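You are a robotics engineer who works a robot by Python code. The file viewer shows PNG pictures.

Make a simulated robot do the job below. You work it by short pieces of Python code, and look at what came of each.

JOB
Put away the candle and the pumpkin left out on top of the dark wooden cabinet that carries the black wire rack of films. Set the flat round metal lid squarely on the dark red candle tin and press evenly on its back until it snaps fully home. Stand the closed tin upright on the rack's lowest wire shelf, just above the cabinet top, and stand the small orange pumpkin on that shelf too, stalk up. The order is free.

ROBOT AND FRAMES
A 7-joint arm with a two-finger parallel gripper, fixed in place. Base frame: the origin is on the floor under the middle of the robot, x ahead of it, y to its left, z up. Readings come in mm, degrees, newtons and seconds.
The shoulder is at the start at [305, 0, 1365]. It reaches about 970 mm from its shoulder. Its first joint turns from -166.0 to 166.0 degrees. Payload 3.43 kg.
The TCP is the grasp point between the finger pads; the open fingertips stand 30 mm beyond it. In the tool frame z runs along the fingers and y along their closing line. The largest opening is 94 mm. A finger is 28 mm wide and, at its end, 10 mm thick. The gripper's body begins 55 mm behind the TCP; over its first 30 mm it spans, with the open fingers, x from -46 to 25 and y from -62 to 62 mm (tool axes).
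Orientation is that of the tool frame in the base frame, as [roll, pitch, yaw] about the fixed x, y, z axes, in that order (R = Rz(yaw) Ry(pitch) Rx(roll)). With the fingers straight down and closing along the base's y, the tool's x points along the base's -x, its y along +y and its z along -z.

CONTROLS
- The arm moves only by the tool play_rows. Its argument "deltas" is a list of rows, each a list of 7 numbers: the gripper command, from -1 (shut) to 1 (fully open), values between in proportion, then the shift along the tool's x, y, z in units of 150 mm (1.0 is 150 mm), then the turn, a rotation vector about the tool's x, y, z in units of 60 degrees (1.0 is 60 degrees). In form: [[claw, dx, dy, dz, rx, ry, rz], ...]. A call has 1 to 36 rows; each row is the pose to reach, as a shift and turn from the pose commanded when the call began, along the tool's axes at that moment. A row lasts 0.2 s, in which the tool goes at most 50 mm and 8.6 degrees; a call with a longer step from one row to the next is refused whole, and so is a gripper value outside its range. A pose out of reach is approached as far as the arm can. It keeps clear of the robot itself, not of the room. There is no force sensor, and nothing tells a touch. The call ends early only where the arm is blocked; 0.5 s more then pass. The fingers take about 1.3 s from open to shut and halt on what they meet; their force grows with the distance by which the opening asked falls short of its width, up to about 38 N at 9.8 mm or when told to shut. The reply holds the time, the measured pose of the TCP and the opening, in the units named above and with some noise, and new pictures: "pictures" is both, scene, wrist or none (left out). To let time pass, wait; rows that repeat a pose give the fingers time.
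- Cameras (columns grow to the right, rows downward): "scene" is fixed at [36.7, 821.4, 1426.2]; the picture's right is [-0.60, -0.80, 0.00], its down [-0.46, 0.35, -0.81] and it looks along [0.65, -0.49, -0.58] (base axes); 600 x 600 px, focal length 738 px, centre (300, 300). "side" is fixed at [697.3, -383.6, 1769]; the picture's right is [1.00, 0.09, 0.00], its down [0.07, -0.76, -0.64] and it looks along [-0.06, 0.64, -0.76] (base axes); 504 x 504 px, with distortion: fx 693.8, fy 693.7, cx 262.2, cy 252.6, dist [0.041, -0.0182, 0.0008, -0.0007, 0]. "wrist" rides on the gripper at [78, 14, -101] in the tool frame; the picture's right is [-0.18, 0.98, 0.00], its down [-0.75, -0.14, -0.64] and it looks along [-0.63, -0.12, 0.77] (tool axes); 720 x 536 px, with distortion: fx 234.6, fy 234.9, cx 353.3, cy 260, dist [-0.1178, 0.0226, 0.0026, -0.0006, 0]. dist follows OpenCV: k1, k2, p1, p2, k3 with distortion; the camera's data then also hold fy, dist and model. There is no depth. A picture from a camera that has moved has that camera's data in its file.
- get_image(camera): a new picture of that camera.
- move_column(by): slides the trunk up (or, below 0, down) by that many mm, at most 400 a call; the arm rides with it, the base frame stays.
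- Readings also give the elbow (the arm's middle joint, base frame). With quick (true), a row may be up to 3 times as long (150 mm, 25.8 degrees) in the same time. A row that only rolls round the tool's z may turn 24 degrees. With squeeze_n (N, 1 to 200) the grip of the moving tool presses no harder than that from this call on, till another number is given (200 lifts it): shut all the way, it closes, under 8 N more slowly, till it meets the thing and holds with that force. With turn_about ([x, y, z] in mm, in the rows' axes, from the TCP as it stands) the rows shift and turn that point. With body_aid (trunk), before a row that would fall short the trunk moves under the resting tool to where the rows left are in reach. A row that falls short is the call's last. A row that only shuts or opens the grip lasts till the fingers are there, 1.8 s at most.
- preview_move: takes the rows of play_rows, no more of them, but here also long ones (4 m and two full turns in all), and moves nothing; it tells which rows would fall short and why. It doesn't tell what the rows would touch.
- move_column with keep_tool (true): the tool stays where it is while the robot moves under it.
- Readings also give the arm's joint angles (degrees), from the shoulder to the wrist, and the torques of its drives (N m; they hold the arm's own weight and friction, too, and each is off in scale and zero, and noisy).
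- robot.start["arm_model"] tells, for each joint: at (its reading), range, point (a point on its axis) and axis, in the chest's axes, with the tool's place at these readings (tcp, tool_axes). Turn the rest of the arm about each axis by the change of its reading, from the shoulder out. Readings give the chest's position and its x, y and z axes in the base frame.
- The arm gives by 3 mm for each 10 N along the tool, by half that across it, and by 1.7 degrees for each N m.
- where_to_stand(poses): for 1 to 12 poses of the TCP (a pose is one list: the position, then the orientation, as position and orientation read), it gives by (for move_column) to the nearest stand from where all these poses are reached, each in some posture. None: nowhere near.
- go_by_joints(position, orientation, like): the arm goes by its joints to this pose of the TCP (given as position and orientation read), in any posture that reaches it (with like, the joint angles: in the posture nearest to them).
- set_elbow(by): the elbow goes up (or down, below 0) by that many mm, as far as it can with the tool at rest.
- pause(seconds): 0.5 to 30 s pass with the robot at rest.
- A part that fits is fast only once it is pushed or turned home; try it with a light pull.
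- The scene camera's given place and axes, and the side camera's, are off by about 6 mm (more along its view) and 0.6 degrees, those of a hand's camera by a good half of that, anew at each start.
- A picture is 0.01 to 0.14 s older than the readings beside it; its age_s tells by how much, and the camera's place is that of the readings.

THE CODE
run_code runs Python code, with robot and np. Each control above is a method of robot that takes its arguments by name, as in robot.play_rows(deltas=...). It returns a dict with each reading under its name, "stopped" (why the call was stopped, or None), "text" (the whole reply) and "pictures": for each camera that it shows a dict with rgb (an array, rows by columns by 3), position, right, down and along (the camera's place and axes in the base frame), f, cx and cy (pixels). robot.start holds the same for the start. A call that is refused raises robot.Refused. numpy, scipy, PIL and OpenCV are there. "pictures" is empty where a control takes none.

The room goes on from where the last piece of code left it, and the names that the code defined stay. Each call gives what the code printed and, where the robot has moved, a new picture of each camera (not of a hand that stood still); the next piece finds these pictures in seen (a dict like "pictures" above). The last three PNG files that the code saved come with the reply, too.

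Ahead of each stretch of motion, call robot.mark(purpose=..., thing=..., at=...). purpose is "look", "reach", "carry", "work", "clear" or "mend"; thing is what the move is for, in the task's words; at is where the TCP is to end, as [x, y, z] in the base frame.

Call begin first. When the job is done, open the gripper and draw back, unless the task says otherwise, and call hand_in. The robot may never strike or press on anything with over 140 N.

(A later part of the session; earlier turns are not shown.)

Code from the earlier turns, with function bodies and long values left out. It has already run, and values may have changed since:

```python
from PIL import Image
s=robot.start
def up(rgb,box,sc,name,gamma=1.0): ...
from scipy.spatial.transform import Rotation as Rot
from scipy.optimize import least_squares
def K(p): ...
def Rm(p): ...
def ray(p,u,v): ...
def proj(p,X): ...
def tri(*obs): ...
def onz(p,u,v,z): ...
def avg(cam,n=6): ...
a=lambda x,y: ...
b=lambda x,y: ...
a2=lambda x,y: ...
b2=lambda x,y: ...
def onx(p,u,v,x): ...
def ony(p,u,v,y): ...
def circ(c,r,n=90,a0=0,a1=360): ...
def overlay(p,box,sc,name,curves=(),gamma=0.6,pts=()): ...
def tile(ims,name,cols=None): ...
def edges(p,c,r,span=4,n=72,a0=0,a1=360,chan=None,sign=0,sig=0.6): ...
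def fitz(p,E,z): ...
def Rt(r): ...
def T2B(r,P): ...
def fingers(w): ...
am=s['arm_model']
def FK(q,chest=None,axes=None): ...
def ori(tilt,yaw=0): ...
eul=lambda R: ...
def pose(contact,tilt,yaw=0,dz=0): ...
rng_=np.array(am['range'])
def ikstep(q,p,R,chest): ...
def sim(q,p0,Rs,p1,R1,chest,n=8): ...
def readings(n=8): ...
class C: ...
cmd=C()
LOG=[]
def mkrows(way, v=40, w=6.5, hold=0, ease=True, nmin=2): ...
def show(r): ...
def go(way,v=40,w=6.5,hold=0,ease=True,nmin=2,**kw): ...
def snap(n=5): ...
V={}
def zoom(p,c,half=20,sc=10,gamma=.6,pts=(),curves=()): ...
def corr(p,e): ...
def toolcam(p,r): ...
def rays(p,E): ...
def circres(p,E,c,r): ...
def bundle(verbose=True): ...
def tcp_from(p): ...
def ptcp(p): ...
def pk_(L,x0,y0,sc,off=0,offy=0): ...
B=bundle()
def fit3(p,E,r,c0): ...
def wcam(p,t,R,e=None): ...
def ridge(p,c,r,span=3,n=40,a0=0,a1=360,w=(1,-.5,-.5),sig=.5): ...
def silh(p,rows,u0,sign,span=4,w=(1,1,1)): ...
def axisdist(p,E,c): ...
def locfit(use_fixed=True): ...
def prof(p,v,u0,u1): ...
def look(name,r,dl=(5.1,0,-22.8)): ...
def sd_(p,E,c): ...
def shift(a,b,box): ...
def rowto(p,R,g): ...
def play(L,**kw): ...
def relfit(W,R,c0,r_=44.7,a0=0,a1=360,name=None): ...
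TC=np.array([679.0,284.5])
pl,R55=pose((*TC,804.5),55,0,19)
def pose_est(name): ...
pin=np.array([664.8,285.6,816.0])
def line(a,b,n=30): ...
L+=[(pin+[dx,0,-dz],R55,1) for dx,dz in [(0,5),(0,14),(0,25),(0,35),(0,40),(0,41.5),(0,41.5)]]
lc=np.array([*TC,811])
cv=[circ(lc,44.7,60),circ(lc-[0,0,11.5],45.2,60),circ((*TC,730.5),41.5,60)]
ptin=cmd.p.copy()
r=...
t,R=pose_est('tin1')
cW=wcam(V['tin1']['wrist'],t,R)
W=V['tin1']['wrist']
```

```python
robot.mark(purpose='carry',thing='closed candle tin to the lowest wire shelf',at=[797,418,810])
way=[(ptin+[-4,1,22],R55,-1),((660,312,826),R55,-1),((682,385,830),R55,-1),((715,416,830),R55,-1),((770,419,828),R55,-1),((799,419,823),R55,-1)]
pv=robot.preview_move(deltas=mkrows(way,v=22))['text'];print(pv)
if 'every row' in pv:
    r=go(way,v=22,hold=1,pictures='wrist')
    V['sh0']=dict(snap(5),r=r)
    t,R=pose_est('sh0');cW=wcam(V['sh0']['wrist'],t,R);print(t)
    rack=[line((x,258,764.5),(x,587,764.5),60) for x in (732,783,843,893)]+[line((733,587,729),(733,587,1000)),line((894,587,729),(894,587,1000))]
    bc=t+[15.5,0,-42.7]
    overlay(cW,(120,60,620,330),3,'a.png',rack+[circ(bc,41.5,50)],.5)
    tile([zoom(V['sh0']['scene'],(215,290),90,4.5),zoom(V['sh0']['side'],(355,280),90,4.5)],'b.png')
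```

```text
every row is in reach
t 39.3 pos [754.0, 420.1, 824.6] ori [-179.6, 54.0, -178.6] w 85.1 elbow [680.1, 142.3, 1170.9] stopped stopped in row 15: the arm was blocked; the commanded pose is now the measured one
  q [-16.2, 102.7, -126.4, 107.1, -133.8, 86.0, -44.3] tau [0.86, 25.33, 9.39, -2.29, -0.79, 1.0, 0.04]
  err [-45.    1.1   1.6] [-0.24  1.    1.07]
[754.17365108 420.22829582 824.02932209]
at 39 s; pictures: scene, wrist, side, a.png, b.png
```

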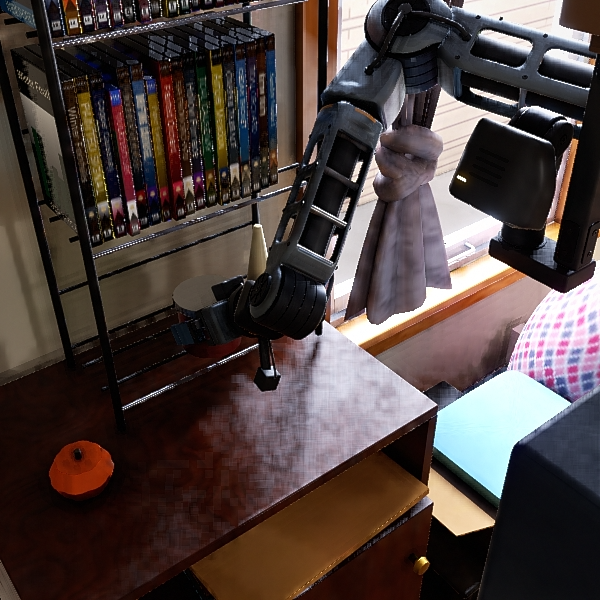

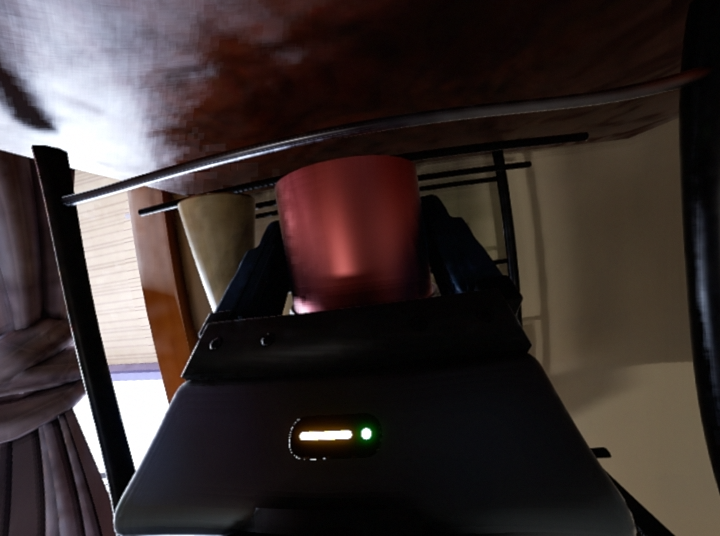

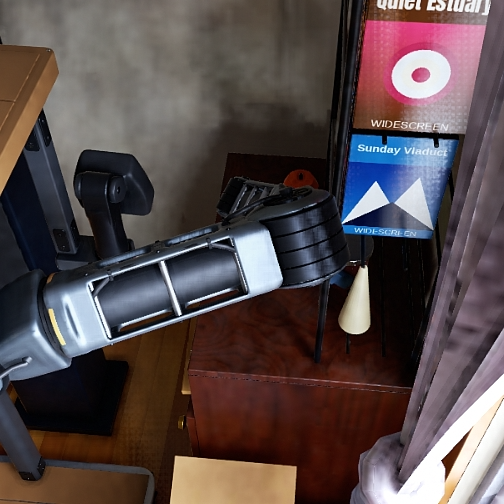

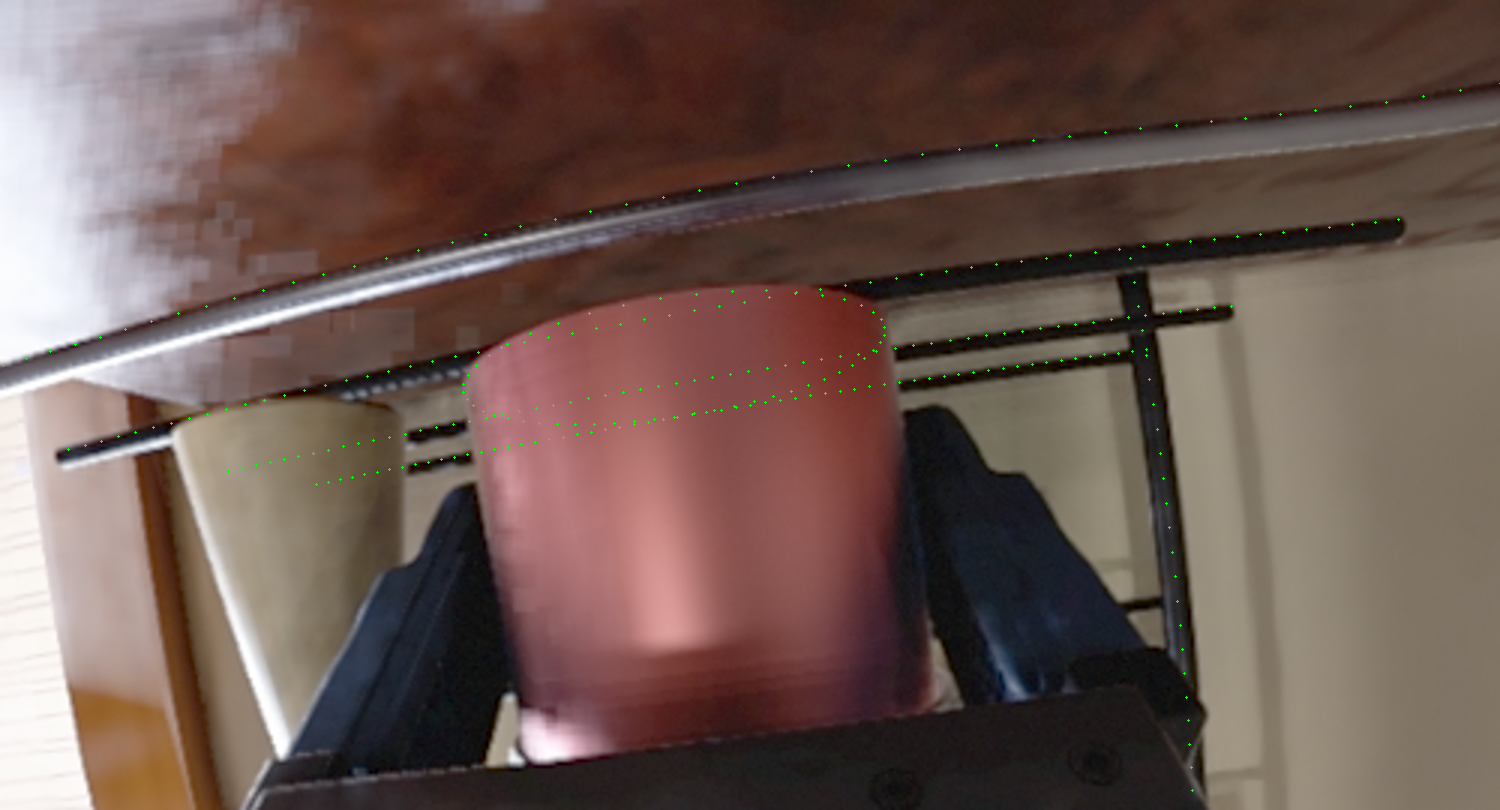

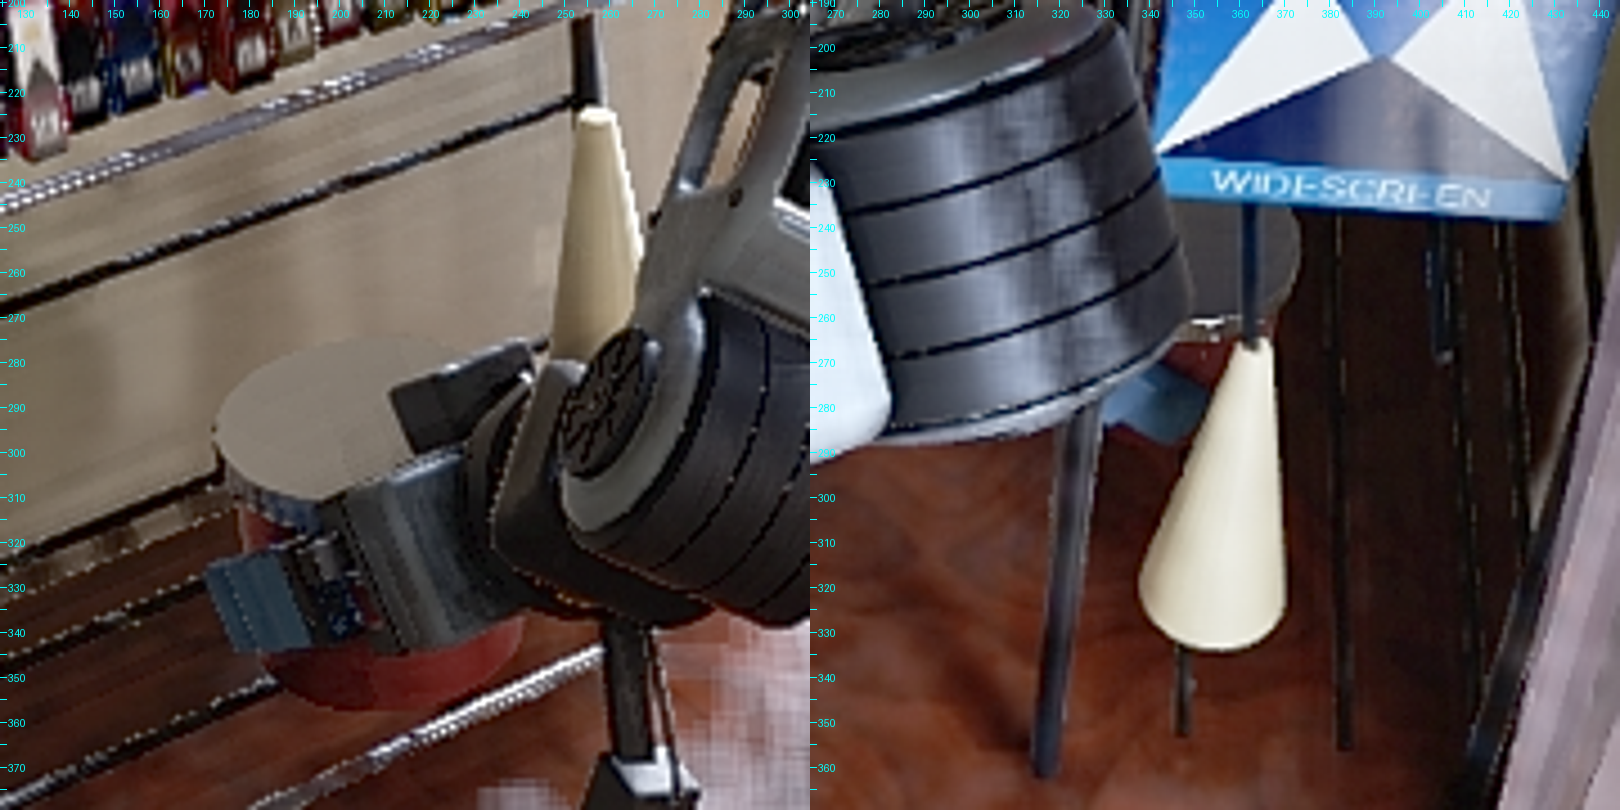

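```python
print(r['text'])
cmd.p=np.array(r['position'],float);cmd.R=Rt(r)
rb=r
for r_ in LOG: print(r_['time_s'],r_['position'],r_['joint angles'],r_['joint torques'])
up(V['sh0']['scene']['rgb'],(200,0,520,360),3.5,'a.png',.6)
up(V['sh0']['side']['rgb'],(190,120,420,380),4.5,'b.png',.55)
d=np.abs(V['sh0']['scene']['rgb']-V['tin1']['scene']['rgb']).mean(2)
Image.fromarray(np.clip(d*5,0,255).astype(np.uint8)).resize((1000,1000)).save('c.png')
```

```text
time_s: 39.3
position: [754.0, 420.1, 824.6]
orientation: [-179.6, 54.0, -178.6]
gripper_width: 85.1
joint angles: [-16.2, 102.7, -126.4, 107.1, -133.8, 86.0, -44.3]
joint torques: [0.86, 25.33, 9.39, -2.29, -0.79, 1.0, 0.04]
elbow: [680.1, 142.3, 1170.9]
joints allow a turn about the tool's z of: [250.0, -140.0]
trunk travel left (down, up): [-220.0, 270.0]
chest position: [314.4, 10.3, 1104.6]
chest axes: [[1.0, -0.0002, -0.0079], [0.0002, 1.0, -0.0093], [0.0079, 0.0093, 0.9999]]
stopped in row 15: the arm was blocked; the commanded pose is now the measured one
3.3 [542.2, 483.2, 1075.4] [-21.0, 85.9, -99.2, 109.5, -112.8, 95.9, -48.5] [0.39, 20.92, 10.59, 0.46, -0.14, 0.33, -0.05]
8.3 [598.0, 480.7, 776.6] [-16.1, 82.2, -101.8, 101.8, -113.8, 87.6, -58.8] [0.47, 21.74, 10.94, 1.27, -0.3, 0.16, 0.08]
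9.5 [597.0, 480.3, 764.2] [-16.3, 81.3, -102.9, 101.1, -115.0, 86.6, -58.7] [0.57, 21.32, 9.89, 1.4, 0.0, -0.04, 0.04]
10.5 [596.9, 480.6, 764.2] [-16.4, 81.3, -102.9, 101.1, -114.9, 86.6, -58.7] [0.42, 20.3, 8.27, 0.77, 0.03, -0.1, -0.03]
13.9 [671.2, 283.0, 859.3] [15.5, 90.7, -97.3, 126.5, -108.2, 89.1, -67.8] [0.41, 19.67, 10.33, 0.62, -0.21, 0.07, -0.11]
15.2 [674.4, 281.6, 844.2] [15.6, 89.8, -99.0, 126.0, -110.0, 88.2, -68.0] [0.43, 18.96, 10.78, 0.61, -0.27, 0.05, -0.03]
16.6 [674.1, 283.9, 833.9] [15.3, 89.0, -100.2, 125.7, -111.3, 87.7, -67.8] [1.2, 18.51, 9.76, 1.06, -0.25, -0.01, -0.02]
17.3 [675.7, 283.9, 830.8] [15.4, 88.9, -100.5, 125.5, -111.7, 87.5, -67.9] [0.51, 18.76, 8.81, 0.62, -0.09, -0.02, 0.01]
20.0 [685.7, 282.9, 851.4] [15.8, 90.6, -98.3, 124.7, -108.9, 87.7, -69.6] [0.47, 19.53, 10.19, 1.06, -0.14, 0.04, 0.02]
23.2 [685.6, 283.6, 843.3] [15.7, 90.0, -99.3, 124.1, -109.7, 87.0, -69.8] [0.79, 9.15, -4.23, -1.69, 0.54, -1.34, -0.07]
24.3 [685.9, 283.7, 843.1] [15.6, 89.9, -99.3, 123.8, -109.5, 86.9, -70.2] [-0.01, 4.1, -11.22, -3.31, 0.42, -2.03, 0.02]
27.5 [628.4, 284.0, 824.5] [-9.4, 99.4, -126.9, 137.8, -138.3, 108.3, -25.9] [1.58, 18.73, 6.5, 1.79, -0.41, 0.95, 0.05]
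29.1 [662.8, 285.6, 815.8] [-9.1, 102.8, -131.3, 134.2, -139.8, 100.5, -26.1] [1.07, 20.0, 6.62, 2.12, -0.33, 0.73, 0.0]
30.4 [662.8, 285.5, 815.9] [-9.2, 102.8, -131.3, 134.2, -139.7, 100.6, -26.2] [1.27, 20.28, 6.36, 1.76, -0.1, 1.02, -0.08]
31.2 [661.9, 283.0, 820.2] [-8.9, 103.4, -130.7, 134.6, -139.0, 100.5, -26.5] [0.25, 20.23, 7.14, 1.15, -0.57, 1.34, -0.12]
34.0 [663.5, 284.4, 773.1] [-10.9, 98.1, -135.4, 130.4, -143.6, 100.4, -24.7] [1.51, 19.94, 6.77, 1.7, -0.39, 0.82, -0.04]
35.2 [663.4, 284.2, 773.2] [-10.9, 98.1, -135.4, 130.4, -143.5, 100.4, -24.7] [0.14, 21.23, 6.56, 1.51, -0.44, 0.91, 0.08]
39.3 [754.0, 420.1, 824.6] [-16.2, 102.7, -126.4, 107.1, -133.8, 86.0, -44.3] [0.86, 25.33, 9.39, -2.29, -0.79, 1.0, 0.04]
at 39 s; pictures: a.png, b.png, c.png
```

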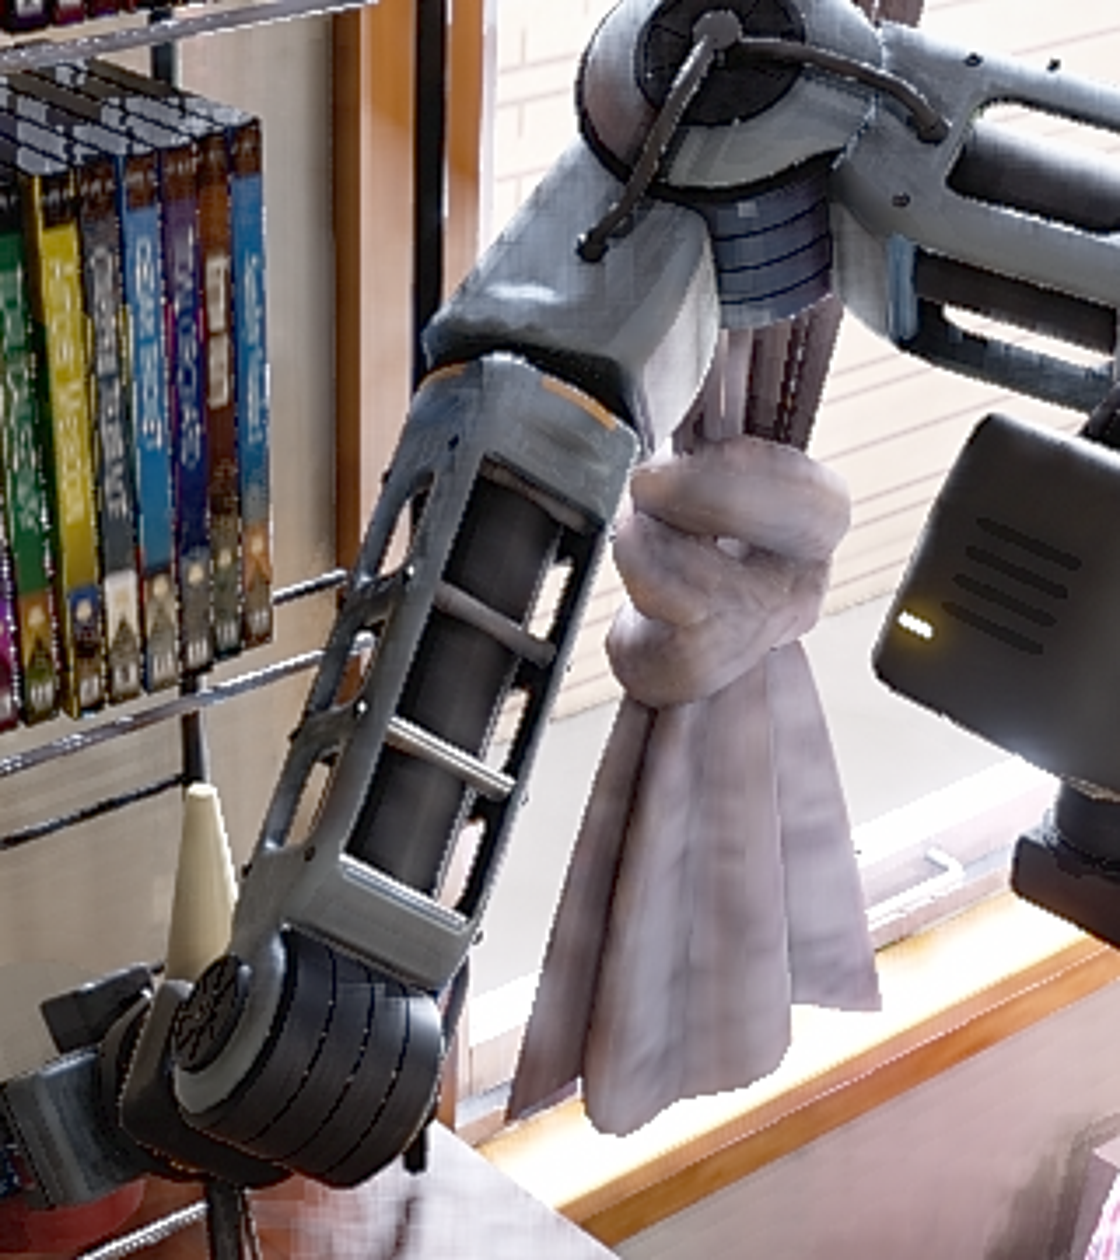

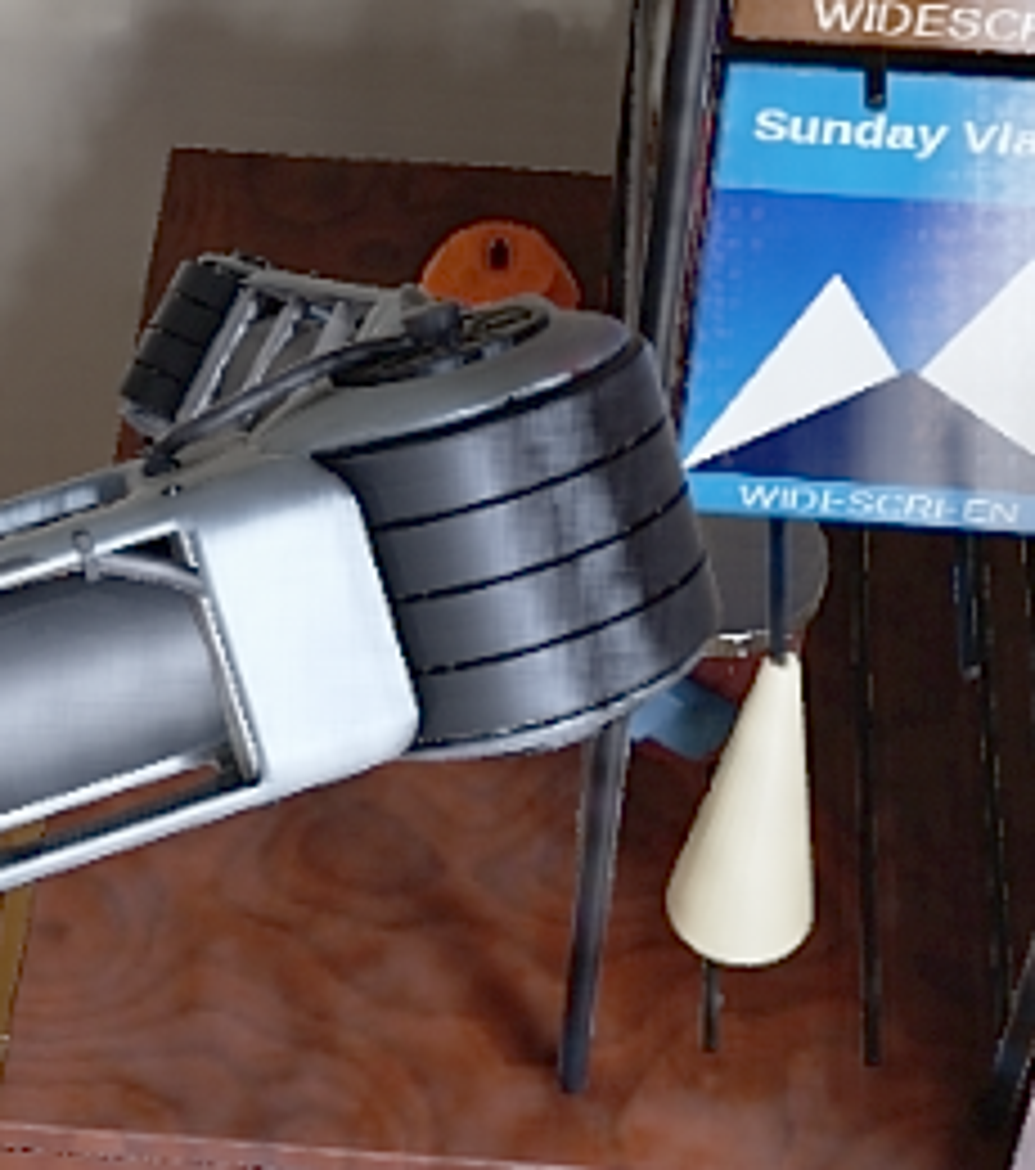

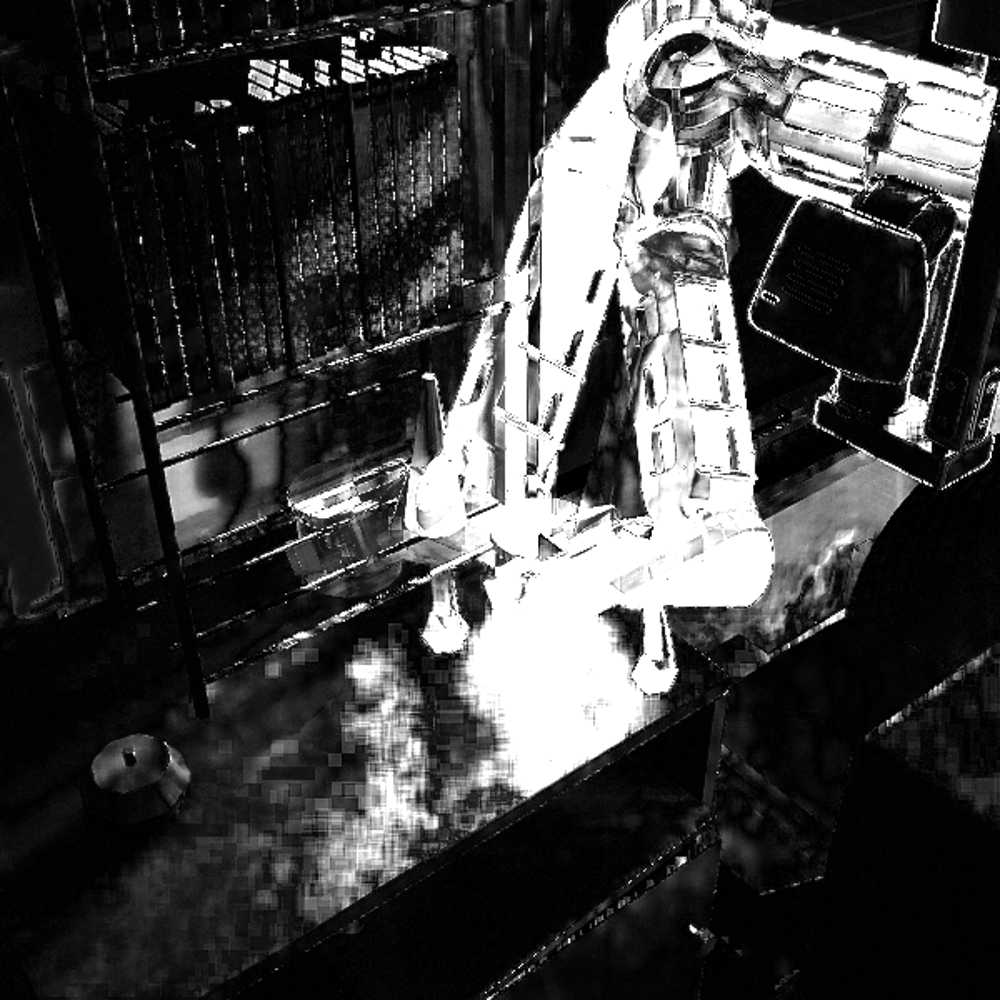

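```python
def chain(q,chest,axes):
    chest=np.array(chest);A=np.array(axes).T;R=np.eye(3);t=np.zeros(3);P=[];Ax=[];Fr=[]
    for i in range(7):
        p=np.array(am['point'][i]);ax=np.array(am['axis'][i]);ax=ax/np.linalg.norm(ax)
        P.append(chest+A@(R@p+t));Ax.append(A@R@ax)
        Ri=Rot.from_rotvec(ax*np.radians(q[i]-am['at'][i])).as_matrix();t=t+R@(p-Ri@p);R=R@Ri;Fr.append((A@R,chest+A@t))
    return np.array(P),np.array(Ax),Fr
def Jf(r_,X,link=6):
    P,Ax,Fr=chain(r_['joint angles'],r_['chest position'],r_['chest axes'])
    J=np.cross(Ax,(X-P))/1000;J[link+1:]=0;return J   # torque on joints from force at X = J@F
def gfeat(r_):
    P,Ax,Fr=chain(r_['joint angles'],r_['chest position'],r_['chest axes']);tcp=FK(r_['joint angles'],r_['chest position'],r_['chest axes'])[0]
    pts=[((P[1]+P[3])/2,2),(P[3],2),((P[3]+P[5])/2,3),(P[5],4),((P[5]+tcp)/2,6)]
    return np.array([Jf(r_,X,l)@[0,0,9.81] for X,l in pts]).T,tcp
free=[s]+[LOG[i] for i in (0,1,4,5,8,11,12,13,15,16)]
A=np.vstack([np.c_[gfeat(x)[0],np.eye(7)] for x in free]);y=np.concatenate([x['joint torques'] for x in free])
lam=np.diag([.3]*5+[.7]*7);x0=np.r_[1.5,1,1,.7,.9,np.zeros(7)]
w=np.tile([1,1,1,1.5,4,4,8],len(free))
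gw=np.linalg.lstsq(np.r_[A*w[:,None],lam],np.r_[y*w,lam@x0],rcond=None)[0];print(gw.round(2))
def resid(r_,m=0):
    G,tcp=gfeat(r_);return np.array(r_['joint torques'])-np.c_[G,np.eye(7)]@gw-Jf(r_,tcp)@[0,0,9.81*m]
for x in [s]+LOG: print(x['time_s'],resid(x).round(1))
for x in (LOG[9],LOG[10]):
    G,tcp=gfeat(x);print('press force',np.linalg.lstsq(-Jf(x,tcp+[-5,0,-32]),resid(x),rcond=None)[0].round(1))
e=resid(rb,.25);print('blocked',e.round(2));P_,Ax,Fr=chain(rb['joint angles'],rb['chest position'],rb['chest axes']);G,tcp=gfeat(rb)
print(P_.round(),Ax.round(2),tcp.round())
wt=np.array([1,1,1,1.5,4,4,8])
for n,X,l in [('tin front',tcp+[58,0,0],6),('tin bottom',tcp+[50,0,-42],6),('lid top',tcp+[55,0,38],6),('right finger',tcp+[20,-55,-10],6),('body right',tcp+[-35,-60,40],6),('wrist',P_[5],4),('forearm mid',(P_[3]*.6+P_[5]*.4)+[50,15,0],3),('elbow',P_[3]+[55,0,0],2)]:
    J=-Jf(rb,X,l);F=np.linalg.lstsq(np.r_[J*wt[:,None],.01*np.eye(3)],np.r_[e*wt,0,0,0],rcond=None)[0];print(n,F.round(1),(e-J@F).round(1))
```

```text
[ 1.88  1.76  1.34  0.62  1.26  0.76  0.03  0.03  0.13  0.1  -0.04 -0.01]
0.0 [ 0.1  0.2 -0.2  0.3 -0.1 -0.1 -0. ]
3.3 [-0.4 -0.7 -0.1 -0.5  0.1  0.1 -0. ]
8.3 [-0.3 -0.6  0.1 -0.2 -0.1  0.   0.1]
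9.5 [-0.2 -1.  -0.9 -0.2  0.2 -0.2  0. ]
10.5 [-0.3 -2.  -2.5 -0.8  0.2 -0.2 -0. ]
13.9 [-0.3  0.4  0.3  0.1  0.  -0.  -0.1]
15.2 [-0.3 -0.3  0.7 -0.2 -0.1 -0.  -0. ]
16.6 [ 0.5 -0.8 -0.3  0.1 -0.  -0.1 -0. ]
17.3 [-0.2 -0.6 -1.2 -0.4  0.1 -0.1  0. ]
20.0 [-0.3  0.1  0.   0.4  0.1 -0.   0. ]
23.2 [  0.1 -10.4 -14.4  -2.4   0.8  -1.4  -0.1]
24.3 [ -0.7 -15.5 -21.4  -4.1   0.6  -2.1   0. ]
27.5 [ 0.8 -0.4 -0.5 -0.2 -0.1  0.1  0.1]
29.1 [ 0.3  0.2 -0.1  0.7  0.  -0.2  0. ]
30.4 [ 0.5  0.4 -0.4  0.3  0.3  0.1 -0.1]
31.2 [-0.5  0.4  0.4 -0.2 -0.2  0.5 -0.1]
34.0 [ 0.8 -0.3  0.2 -0.2 -0.1 -0.1 -0. ]
35.2 [-0.6  1.  -0.  -0.4 -0.1  0.   0.1]
39.3 [ 0.1  1.7  0.9 -0.9 -0.2  0.3  0. ]
press force [-4.3 -3.  41.7]
press force [-7.4 -6.5 63.1]
blocked [ 0.11  0.37  0.26 -0.6   0.12  0.02  0.05]
[[ 304.   -3. 1206.]
 [ 304.   -3. 1106.]
 [ 417.   30. 1132.]
 [ 678.  139. 1172.]
 [ 669.  237. 1103.]
 [ 579.  406.  953.]
 [ 636.  407.  912.]] [[-0.    0.   -1.  ]
 [ 0.28 -0.96 -0.  ]
 [ 0.94  0.27  0.22]
 [-0.34  0.52  0.79]
 [-0.37  0.69 -0.62]
 [-0.39 -0.72 -0.57]
 [ 0.81  0.02 -0.58]] [746. 409. 833.]
tin front [-0.7  0.2  0.1] [-0.2  0.3  0.5 -0.4  0.1 -0.   0. ]
tin bottom [-0.6  0.1  0.2] [-0.2  0.3  0.4 -0.4  0.1 -0.   0. ]
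lid top [-0.8  0.2  0.1] [-0.3  0.3  0.5 -0.3  0.1 -0.   0. ]
right finger [-0.4  0.2  0.2] [-0.1  0.4  0.4 -0.5  0.1 -0.   0.1]
body right [-0.4  0.2  0.1] [-0.1  0.3  0.4 -0.5  0.1 -0.   0.1]
wrist [-1.2 -1.4 -0.4] [ 0.  -0.   0.  -0.   0.1  0.   0. ]
forearm mid [-3.7 -2.3 -0.7] [ 0.  -0.   0.1 -0.   0.1  0.   0. ]
elbow [ 0.1  0.2 -0.8] [ 0.  -0.   0.3 -0.6  0.1  0.   0. ]
at 39 s; pictures: none, as the robot has not moved
```

```python
Wa,Wb=V['tin1']['wrist'],V['sh0']['wrist']
tile([zoom(Wa,(350,235),95,4,gamma=.4),zoom(Wb,(350,235),95,4,gamma=.4)],'a.png')
sv=cmd.p.copy(),cmd.R.copy();cmd.p=ptin;cmd.R=R55
rows=mkrows(way,v=22,hold=1);print([(ptin+R55@np.array(x[1:4])*150).round().tolist() for x in rows])
cmd.p,cmd.R=sv
t,R=pose_est('sh0');cW=wcam(Wb,t,R)
cS=corr(V['sh0']['scene'],B['S']);cD=corr(V['sh0']['side'],B['D'])
cone=[circ((790,321.5,769),28,40),circ((790,321.5,920),5,12)]
tile([zoom(cW,(215,230),60,6,gamma=.5,curves=cone),zoom(cD,(355,300),45,8,curves=cone)],'b.png')
dP=np.array(rb['position'])-tcp
el,wr=P_[3]+[2,3,-1],P_[5]+dP
def tube(a,b,r):
    d=(b-a)/np.linalg.norm(b-a);u=np.cross(d,[0,0,1]);u/=np.linalg.norm(u);v=np.cross(d,u)
    return [a+(b-a)*k+r*(np.outer(np.cos(th:=np.linspace(0,6.28,30)),u)+np.outer(np.sin(th),v)) for k in (.3,.45,.6)]
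cv=tube(el,wr,55)+[line(el,wr),line((732,259,729),(732,259,1300),60)]
tile([overlay(cS,(220,0,460,360),3,None,cv),overlay(cD,(190,120,400,380),4,None,cv)],'c.png')
```

```text
[[664.0, 286.0, 782.0], [661.0, 287.0, 796.0], [660.0, 299.0, 811.0], [660.0, 313.0, 826.0], [666.0, 332.0, 827.0], [672.0, 352.0, 828.0], [678.0, 371.0, 829.0], [687.0, 389.0, 830.0], [701.0, 403.0, 830.0], [717.0, 416.0, 830.0], [737.0, 417.0, 829.0], [758.0, 418.0, 828.0], [778.0, 419.0, 827.0], [792.0, 419.0, 824.0], [799.0, 419.0, 823.0], [799.0, 419.0, 823.0]]
at 39 s; pictures: a.png, b.png, c.png
```

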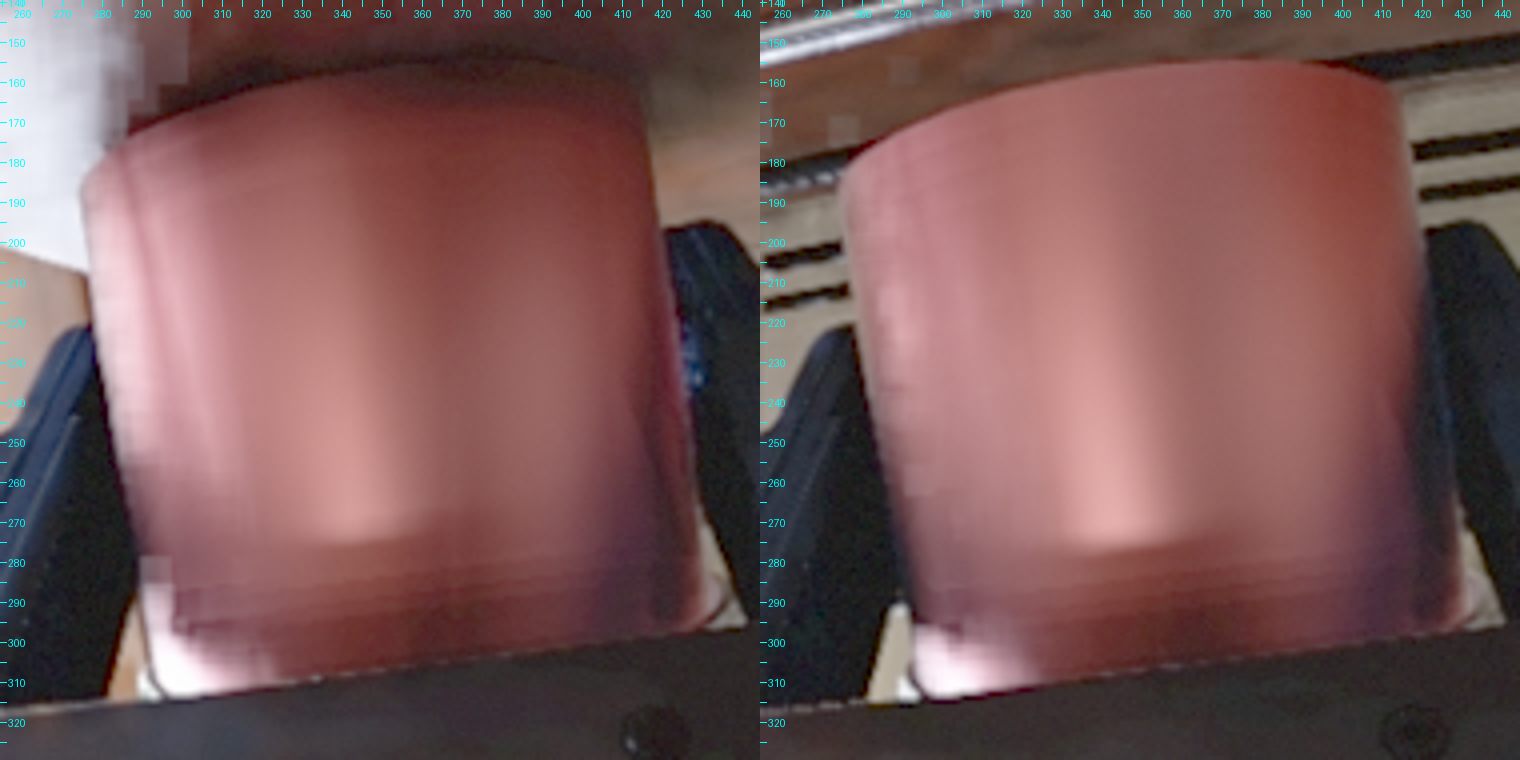

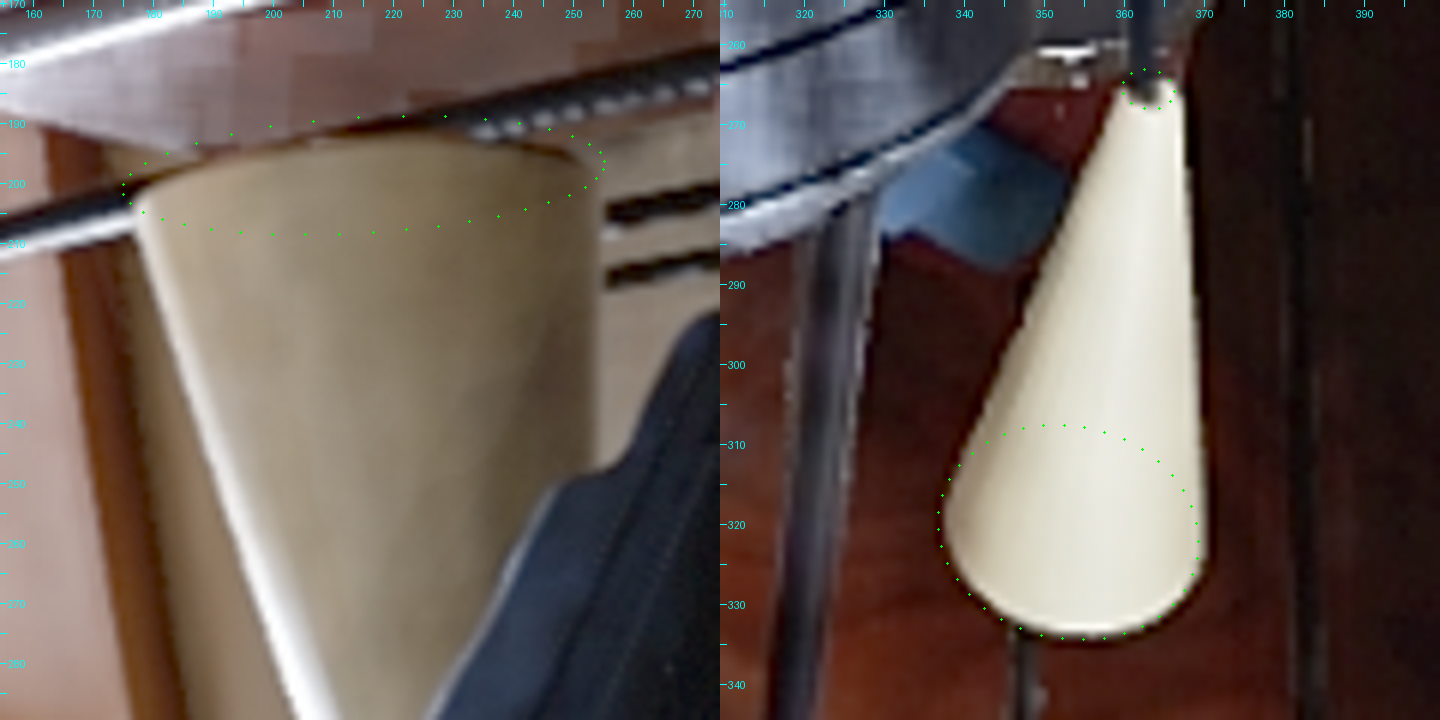

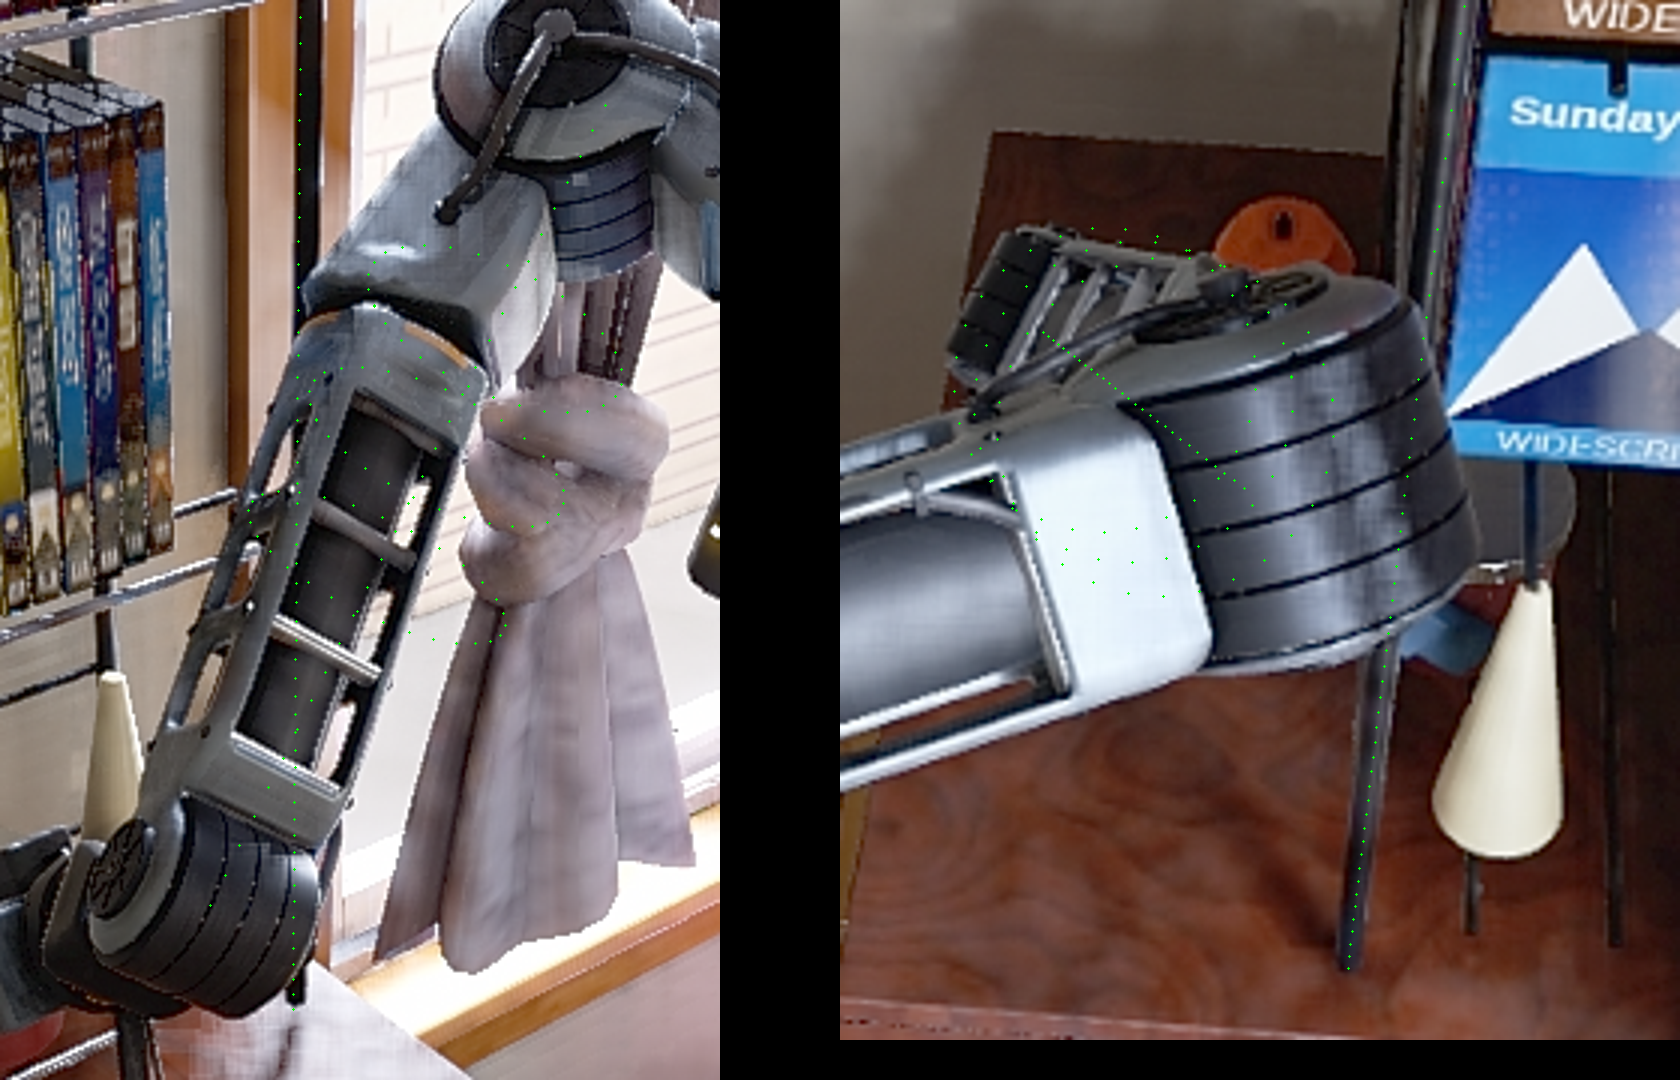

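```python
AX=rb['chest axes'];OFFT=np.array(rb['position'])-FK(rb['joint angles'],rb['chest position'],AX)[0];OFFE=np.array(rb['elbow'])-P_[3];print(OFFT,OFFE)
def body(q,chest):
    P,Ax,Fr=chain(q,chest,AX);wr=P[5]+OFFT
    a=P[4]+Ax[4]*((P[3]-P[4])@Ax[4])+OFFE*.7+OFFT*.3
    return dict(fore=(a+Ax[4]*45,wr,52),elb=(P[3]+OFFE-Ax[3]*15,P[3]+OFFE+Ax[3]*15,70),upper=(P[1],P[3]+OFFE,58),wrist=(wr-Ax[5]*10,wr+Ax[5]*10,60))
def clear(q,chest,det=False):
    out={}
    for n,(a,b,rad) in body(q,chest).items():
        X=np.linspace(a,b,25)
        dr=np.hypot(np.maximum(732-X[:,0],0),np.maximum(np.maximum(259-X[:,1],X[:,1]-587),0))-6-rad
        dc=np.sqrt(np.maximum(513-X[:,0],0)**2+np.maximum(224-X[:,1],0)**2+np.maximum(X[:,2]-731,0)**2)-rad
        out[n+'-rack']=dr.min().round();out[n+'-cab']=dc.min().round()
    k=min(out,key=out.get);return out if det else (k,out[k])
print(clear(rb['joint angles'],rb['chest position'],True))
def ikz(q,p,R,chest,ez=None):
    q0=np.array(q,float)
    def f(x):
        t,Rr,pts=FK(x,chest,AX);return np.r_[(t+OFFT-p),Rot.from_matrix(Rr@R.T).as_rotvec()*300,0.01*(x-q0),0 if ez is None else .15*(pts[3][2]-ez)]
    o=least_squares(f,np.clip(q0,rng_[:,0]+.01,rng_[:,1]-.01),bounds=(rng_[:,0],rng_[:,1]));return o.x,np.linalg.norm(o.fun[:6])
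pf=np.array([797.5,418,812.])
for dz in (-100,0,100,200,260):
    ch=np.array(rb['chest position'])+[0,0,dz];print('trunk',dz)
    for sgn in (1,-1):
        q=rb['joint angles']
        for d in (range(0,200,40) if sgn>0 else range(-60,-400,-60)):
            ez=1170+dz*.5+d;q,e=ikz(q,pf,R55,ch,ez);el=FK(q,ch,AX)[2][3]
            if abs(el[2]-ez)<25: print('  ',el.round(),q.round(),round(e,1),clear(q,ch))
```

```text
[ 7.99592604 10.61561965 -8.84066541] [ 2.42987022  3.72881019 -0.75981382]
{'fore-rack': np.float64(0.0), 'fore-cab': np.float64(161.0), 'elb-rack': np.float64(47.0), 'elb-cab': np.float64(367.0), 'upper-rack': np.float64(64.0), 'upper-cab': np.float64(378.0), 'wrist-rack': np.float64(75.0), 'wrist-cab': np.float64(147.0)}
trunk -100
   [ 678.  102. 1120.] [ -11.  109. -119.  106. -129.   85.  -54.] 0.0 ('fore-rack', np.float64(-5.0))
   [ 655.  126. 1160.] [ -15.  116. -128.  106. -124.   77.  -49.] 0.0 ('fore-rack', np.float64(6.0))
   [ 619.  161. 1200.] [ -23.  123. -141.  106. -118.   68.  -43.] 0.0 ('fore-rack', np.float64(28.0))
   [ 697.   78. 1060.] [  -6.  100. -109.  106. -136.   93.  -62.] 0.0 ('fore-rack', np.float64(-11.0))
   [ 703.   63. 1000.] [  -4.   90. -100.  106. -144.  100.  -71.] 0.0 ('fore-rack', np.float64(-12.0))
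   [699.  56. 940.] [  -3.   81.  -92.  106. -153.  106.  -80.] 0.0 ('fore-rack', np.float64(-9.0))
   [684.  58. 880.] [  -3.   71.  -83.  106. -163.  110.  -90.] 0.0 ('fore-rack', np.float64(-1.0))
trunk 0
   [ 678.  138. 1170.] [ -16.  103. -130.  101. -134.   80.  -46.] 0.0 ('fore-rack', np.float64(-12.0))
   [ 653.  174. 1210.] [ -23.  109. -141.  101. -128.   73.  -39.] 0.0 ('fore-rack', np.float64(-1.0))
   [ 636.  194. 1228.] [ -28.  112. -147.  101. -125.   68.  -35.] 0.5 ('fore-rack', np.float64(10.0))
   [ 695.  100. 1110.] [ -10.   93. -118.  101. -142.   89.  -55.] 0.0 ('fore-rack', np.float64(-15.0))
   [ 698.   74. 1050.] [  -6.   84. -109.  101. -151.   95.  -65.] 0.0 ('fore-rack', np.float64(-10.0))
   [687.  58. 990.] [  -3.   74. -100.  101. -160.  100.  -75.] 0.0 ('fore-rack', np.float64(-2.0))
trunk 100
   [ 661.  188. 1220.] [ -25.   96. -143.   92. -136.   73.  -36.] 0.0 ('fore-rack', np.float64(-12.0))
   [ 683.  131. 1160.] [ -15.   87. -128.   92. -146.   83.  -48.] 0.0 ('fore-rack', np.float64(-14.0))
   [ 683.   92. 1100.] [  -9.   77. -117.   92. -157.   89.  -59.] 0.0 ('fore-rack', np.float64(-6.0))
   [ 673.   72. 1057.] [  -6.   70. -109.   92. -164.   92.  -68.] 0.4 ('fore-rack', np.float64(3.0))
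trunk 200
   [ 655.  174. 1210.] [ -23.   80. -139.   79. -147.   74.  -40.] 0.0 ('fore-rack', np.float64(-4.0))
   [ 657.  119. 1150.] [ -14.   70. -123.   79. -160.   81.  -54.] 0.0 ('fore-rack', np.float64(5.0))
trunk 260
   [ 625.  208. 1238.] [ -30.   76. -147.   69. -143.   67.  -35.] 0.1 ('fore-rack', np.float64(14.0))
   [ 634.  142. 1180.] [ -19.   66. -127.   69. -160.   75.  -50.] 0.0 ('fore-rack', np.float64(16.0))
at 39 s; pictures: none, as the robot has not moved
```

```python
def sweep(p,R,ch,q0):
    q,e=ikz(q0,p,R,ch)
    if e>1: return None
    z0=FK(q,ch,AX)[2][3][2];res=[]
    for sg in (1,-1):
        qq=q
        for k in range(0 if sg>0 else 1,12):
            ez=z0+sg*25*k;qq,e=ikz(qq,p,R,ch,ez);el=FK(qq,ch,AX)[2][3]
            if e>.3 or abs(el[2]-ez)>10: break
            m=np.minimum(qq-rng_[:,0],rng_[:,1]-qq)
            res.append((el[2],clear(qq,ch)[1],np.sum(1/m**2),qq,el))
    if not res: return None
    b=min(res,key=lambda x:x[2]);return f"worst {min(x[1] for x in res)} best {max(x[1] for x in res)} balanced {b[1]} el {b[4].round()} q {b[3].round()}"
ch0=np.array(rb['chest position'])
print('now',sweep(np.array(rb['position']),Rt(rb),ch0,rb['joint angles']))
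for yaw in (0,-15,-25):
    for dz in (100,200,260):
        p,R=pose((813,418,802),55,yaw,19);print('tin',yaw,dz,sweep(p,R,ch0+[0,0,dz],rb['joint angles']))
for (xy,tilt,yaw) in [((778,515),45,10),((778,515),50,5),((778,515),50,0)]:
    for dz in (0,100,200,260):
        p,R=pose((*xy,795),tilt,yaw,15);print('pump',xy,tilt,yaw,dz,sweep(p,R,ch0+[0,0,dz],rb['joint angles']))
for tilt,yaw in ((45,0),(45,25),(45,40),(50,40),(50,55)):
    for dz in (0,100,200,260):
        p,R=pose((680,662,754),tilt,yaw,15);print('pick',tilt,yaw,dz,sweep(p,R,ch0+[0,0,dz],rb['joint angles']))
```

```text
now worst -1.0 best 27.0 balanced -1.0 el [ 687.  123. 1147.] q [ -13.   99. -122.  107. -136.   90.  -49.]
tin 0 100 worst -15.0 best 2.0 balanced -14.0 el [ 683.  132. 1161.] q [ -15.   87. -128.   93. -146.   83.  -48.]
tin 0 200 worst -4.0 best 9.0 balanced -2.0 el [ 660.  146. 1183.] q [ -18.   76. -131.   80. -153.   78.  -47.]
tin 0 260 worst 11.0 best 19.0 balanced 11.0 el [ 633.  182. 1219.] q [ -25.   73. -139.   69. -149.   71.  -40.]
tin -15 100 worst -16.0 best 4.0 balanced -16.0 el [ 669.  161. 1142.] q [ -19.   84. -124.   83. -138.   91.  -45.]
tin -15 200 worst 3.0 best 15.0 balanced 4.0 el [ 639.  174. 1164.] q [ -23.   73. -125.   69. -144.   85.  -45.]
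tin -15 260 worst 24.0 best 25.0 balanced 24.0 el [ 608.  183. 1174.] q [ -26.   65. -123.   58. -149.   80.  -47.]
tin -25 100 worst -14.0 best 10.0 balanced -13.0 el [ 653.  195. 1152.] q [ -25.   86. -127.   76. -126.   92.  -41.]
tin -25 200 worst 13.0 best 13.0 balanced 13.0 el [ 622.  194. 1149.] q [ -27.   70. -120.   61. -141.   90.  -45.]
tin -25 260 worst 13.0 best 13.0 balanced 13.0 el [ 583.  227. 1183.] q [ -35.   67. -129.   47. -132.   79.  -43.]
pump (778, 515) 45 10 0 worst -20.0 best 29.0 balanced -20.0 el [ 679.  151. 1096.] q [ -17.   91. -113.   91. -135.   79.  -69.]
pump (778, 515) 45 10 100 worst -13.0 best 18.0 balanced -13.0 el [ 663.  177. 1152.] q [ -22.   85. -122.   83. -139.   72.  -62.]
pump (778, 515) 45 10 200 worst 6.0 best 25.0 balanced 6.0 el [ 635.  192. 1177.] q [ -26.   75. -124.   70. -145.   66.  -61.]
pump (778, 515) 45 10 260 worst 30.0 best 37.0 balanced 30.0 el [ 606.  201. 1188.] q [ -29.   67. -123.   58. -149.   61.  -62.]
pump (778, 515) 50 5 0 worst -16.0 best 41.0 balanced -15.0 el [ 666.  179. 1113.] q [ -22.   94. -119.   89. -134.   81.  -60.]
pump (778, 515) 50 5 100 worst -7.0 best 27.0 balanced -7.0 el [ 653.  193. 1142.] q [ -25.   84. -123.   80. -141.   77.  -57.]
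pump (778, 515) 50 5 200 worst 18.0 best 34.0 balanced 18.0 el [ 621.  206. 1165.] q [ -29.   73. -124.   66. -148.   71.  -56.]
pump (778, 515) 50 5 260 worst 46.0 best 52.0 balanced 49.0 el [ 585.  237. 1201.] q [ -36.   70. -133.   54. -142.   62.  -51.]
pump (778, 515) 50 0 0 worst -15.0 best 45.0 balanced -13.0 el [ 661.  189. 1107.] q [ -23.   93. -118.   86. -132.   85.  -58.]
pump (778, 515) 50 0 100 worst -3.0 best 32.0 balanced -3.0 el [ 646.  203. 1135.] q [ -26.   83. -121.   77. -139.   80.  -56.]
pump (778, 515) 50 0 200 worst 26.0 best 42.0 balanced 26.0 el [ 612.  215. 1159.] q [ -30.   72. -122.   63. -145.   74.  -56.]
pump (778, 515) 50 0 260 worst 51.0 best 52.0 balanced 52.0 el [ 573.  246. 1193.] q [ -38.   68. -131.   50. -139.   64.  -52.]
pick 45 0 0 worst 92.0 best 112.0 balanced 93.0 el [ 548.  313. 1034.] q [ -47.   81. -108.   54. -131.   85.  -68.]
pick 45 0 100 worst 112.0 best 112.0 balanced 112.0 el [ 494.  333. 1084.] q [ -55.   75. -119.   37. -124.   72.  -67.]
pick 45 0 200 None
pick 45 0 260 None
pick 45 25 0 worst 39.0 best 99.0 balanced 44.0 el [ 603.  267. 1069.] q [ -37.   87. -116.   73. -134.   69.  -75.]
pick 45 25 100 worst 65.0 best 109.0 balanced 67.0 el [ 576.  278. 1098.] q [ -41.   77. -118.   62. -140.   63.  -73.]
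pick 45 25 200 worst 112.0 best 112.0 balanced 112.0 el [ 511.  304. 1140.] q [ -51.   69. -128.   41. -135.   49.  -70.]
pick 45 25 260 None
pick 45 40 0 worst 14.0 best 65.0 balanced 16.0 el [ 631.  232. 1062.] q [ -30.   86. -114.   79. -140.   60.  -85.]
pick 45 40 100 worst 37.0 best 81.0 balanced 41.0 el [ 603.  256. 1117.] q [ -36.   80. -123.   69. -144.   51.  -78.]
pick 45 40 200 worst 81.0 best 104.0 balanced 81.0 el [ 555.  265. 1136.] q [ -42.   68. -121.   51. -150.   44.  -78.]
pick 45 40 260 worst 100.0 best 102.0 balanced 102.0 el [ 490.  291. 1158.] q [ -53.   63. -133.   30. -139.   31.  -75.]
pick 50 40 0 worst 16.0 best 70.0 balanced 25.0 el [ 624.  244. 1087.] q [ -33.   90. -122.   81. -144.   58.  -74.]
pick 50 40 100 worst 40.0 best 71.0 balanced 44.0 el [ 601.  257. 1113.] q [ -36.   80. -125.   70. -151.   53.  -71.]
pick 50 40 200 worst 84.0 best 99.0 balanced 94.0 el [ 544.  287. 1156.] q [ -46.   72. -136.   52. -151.   42.  -61.]
pick 50 40 260 worst 97.0 best 98.0 balanced 98.0 el [ 486.  290. 1153.] q [ -54.   62. -136.   31. -149.   33.  -63.]
pick 50 55 0 worst -5.0 best 53.0 balanced -2.0 el [ 649.  207. 1078.] q [ -26.   89. -119.   84. -149.   46.  -85.]
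pick 50 55 100 worst 16.0 best 50.0 balanced 21.0 el [ 623.  234. 1125.] q [ -32.   82. -128.   74. -158.   40.  -75.]
pick 50 55 200 worst 79.0 best 79.0 balanced 79.0 el [ 560.  285. 1182.] q [ -45.   77. -147.   56. -164.   30.  -50.]
pick 50 55 260 None
at 39 s; pictures: none, as the robot has not moved
```

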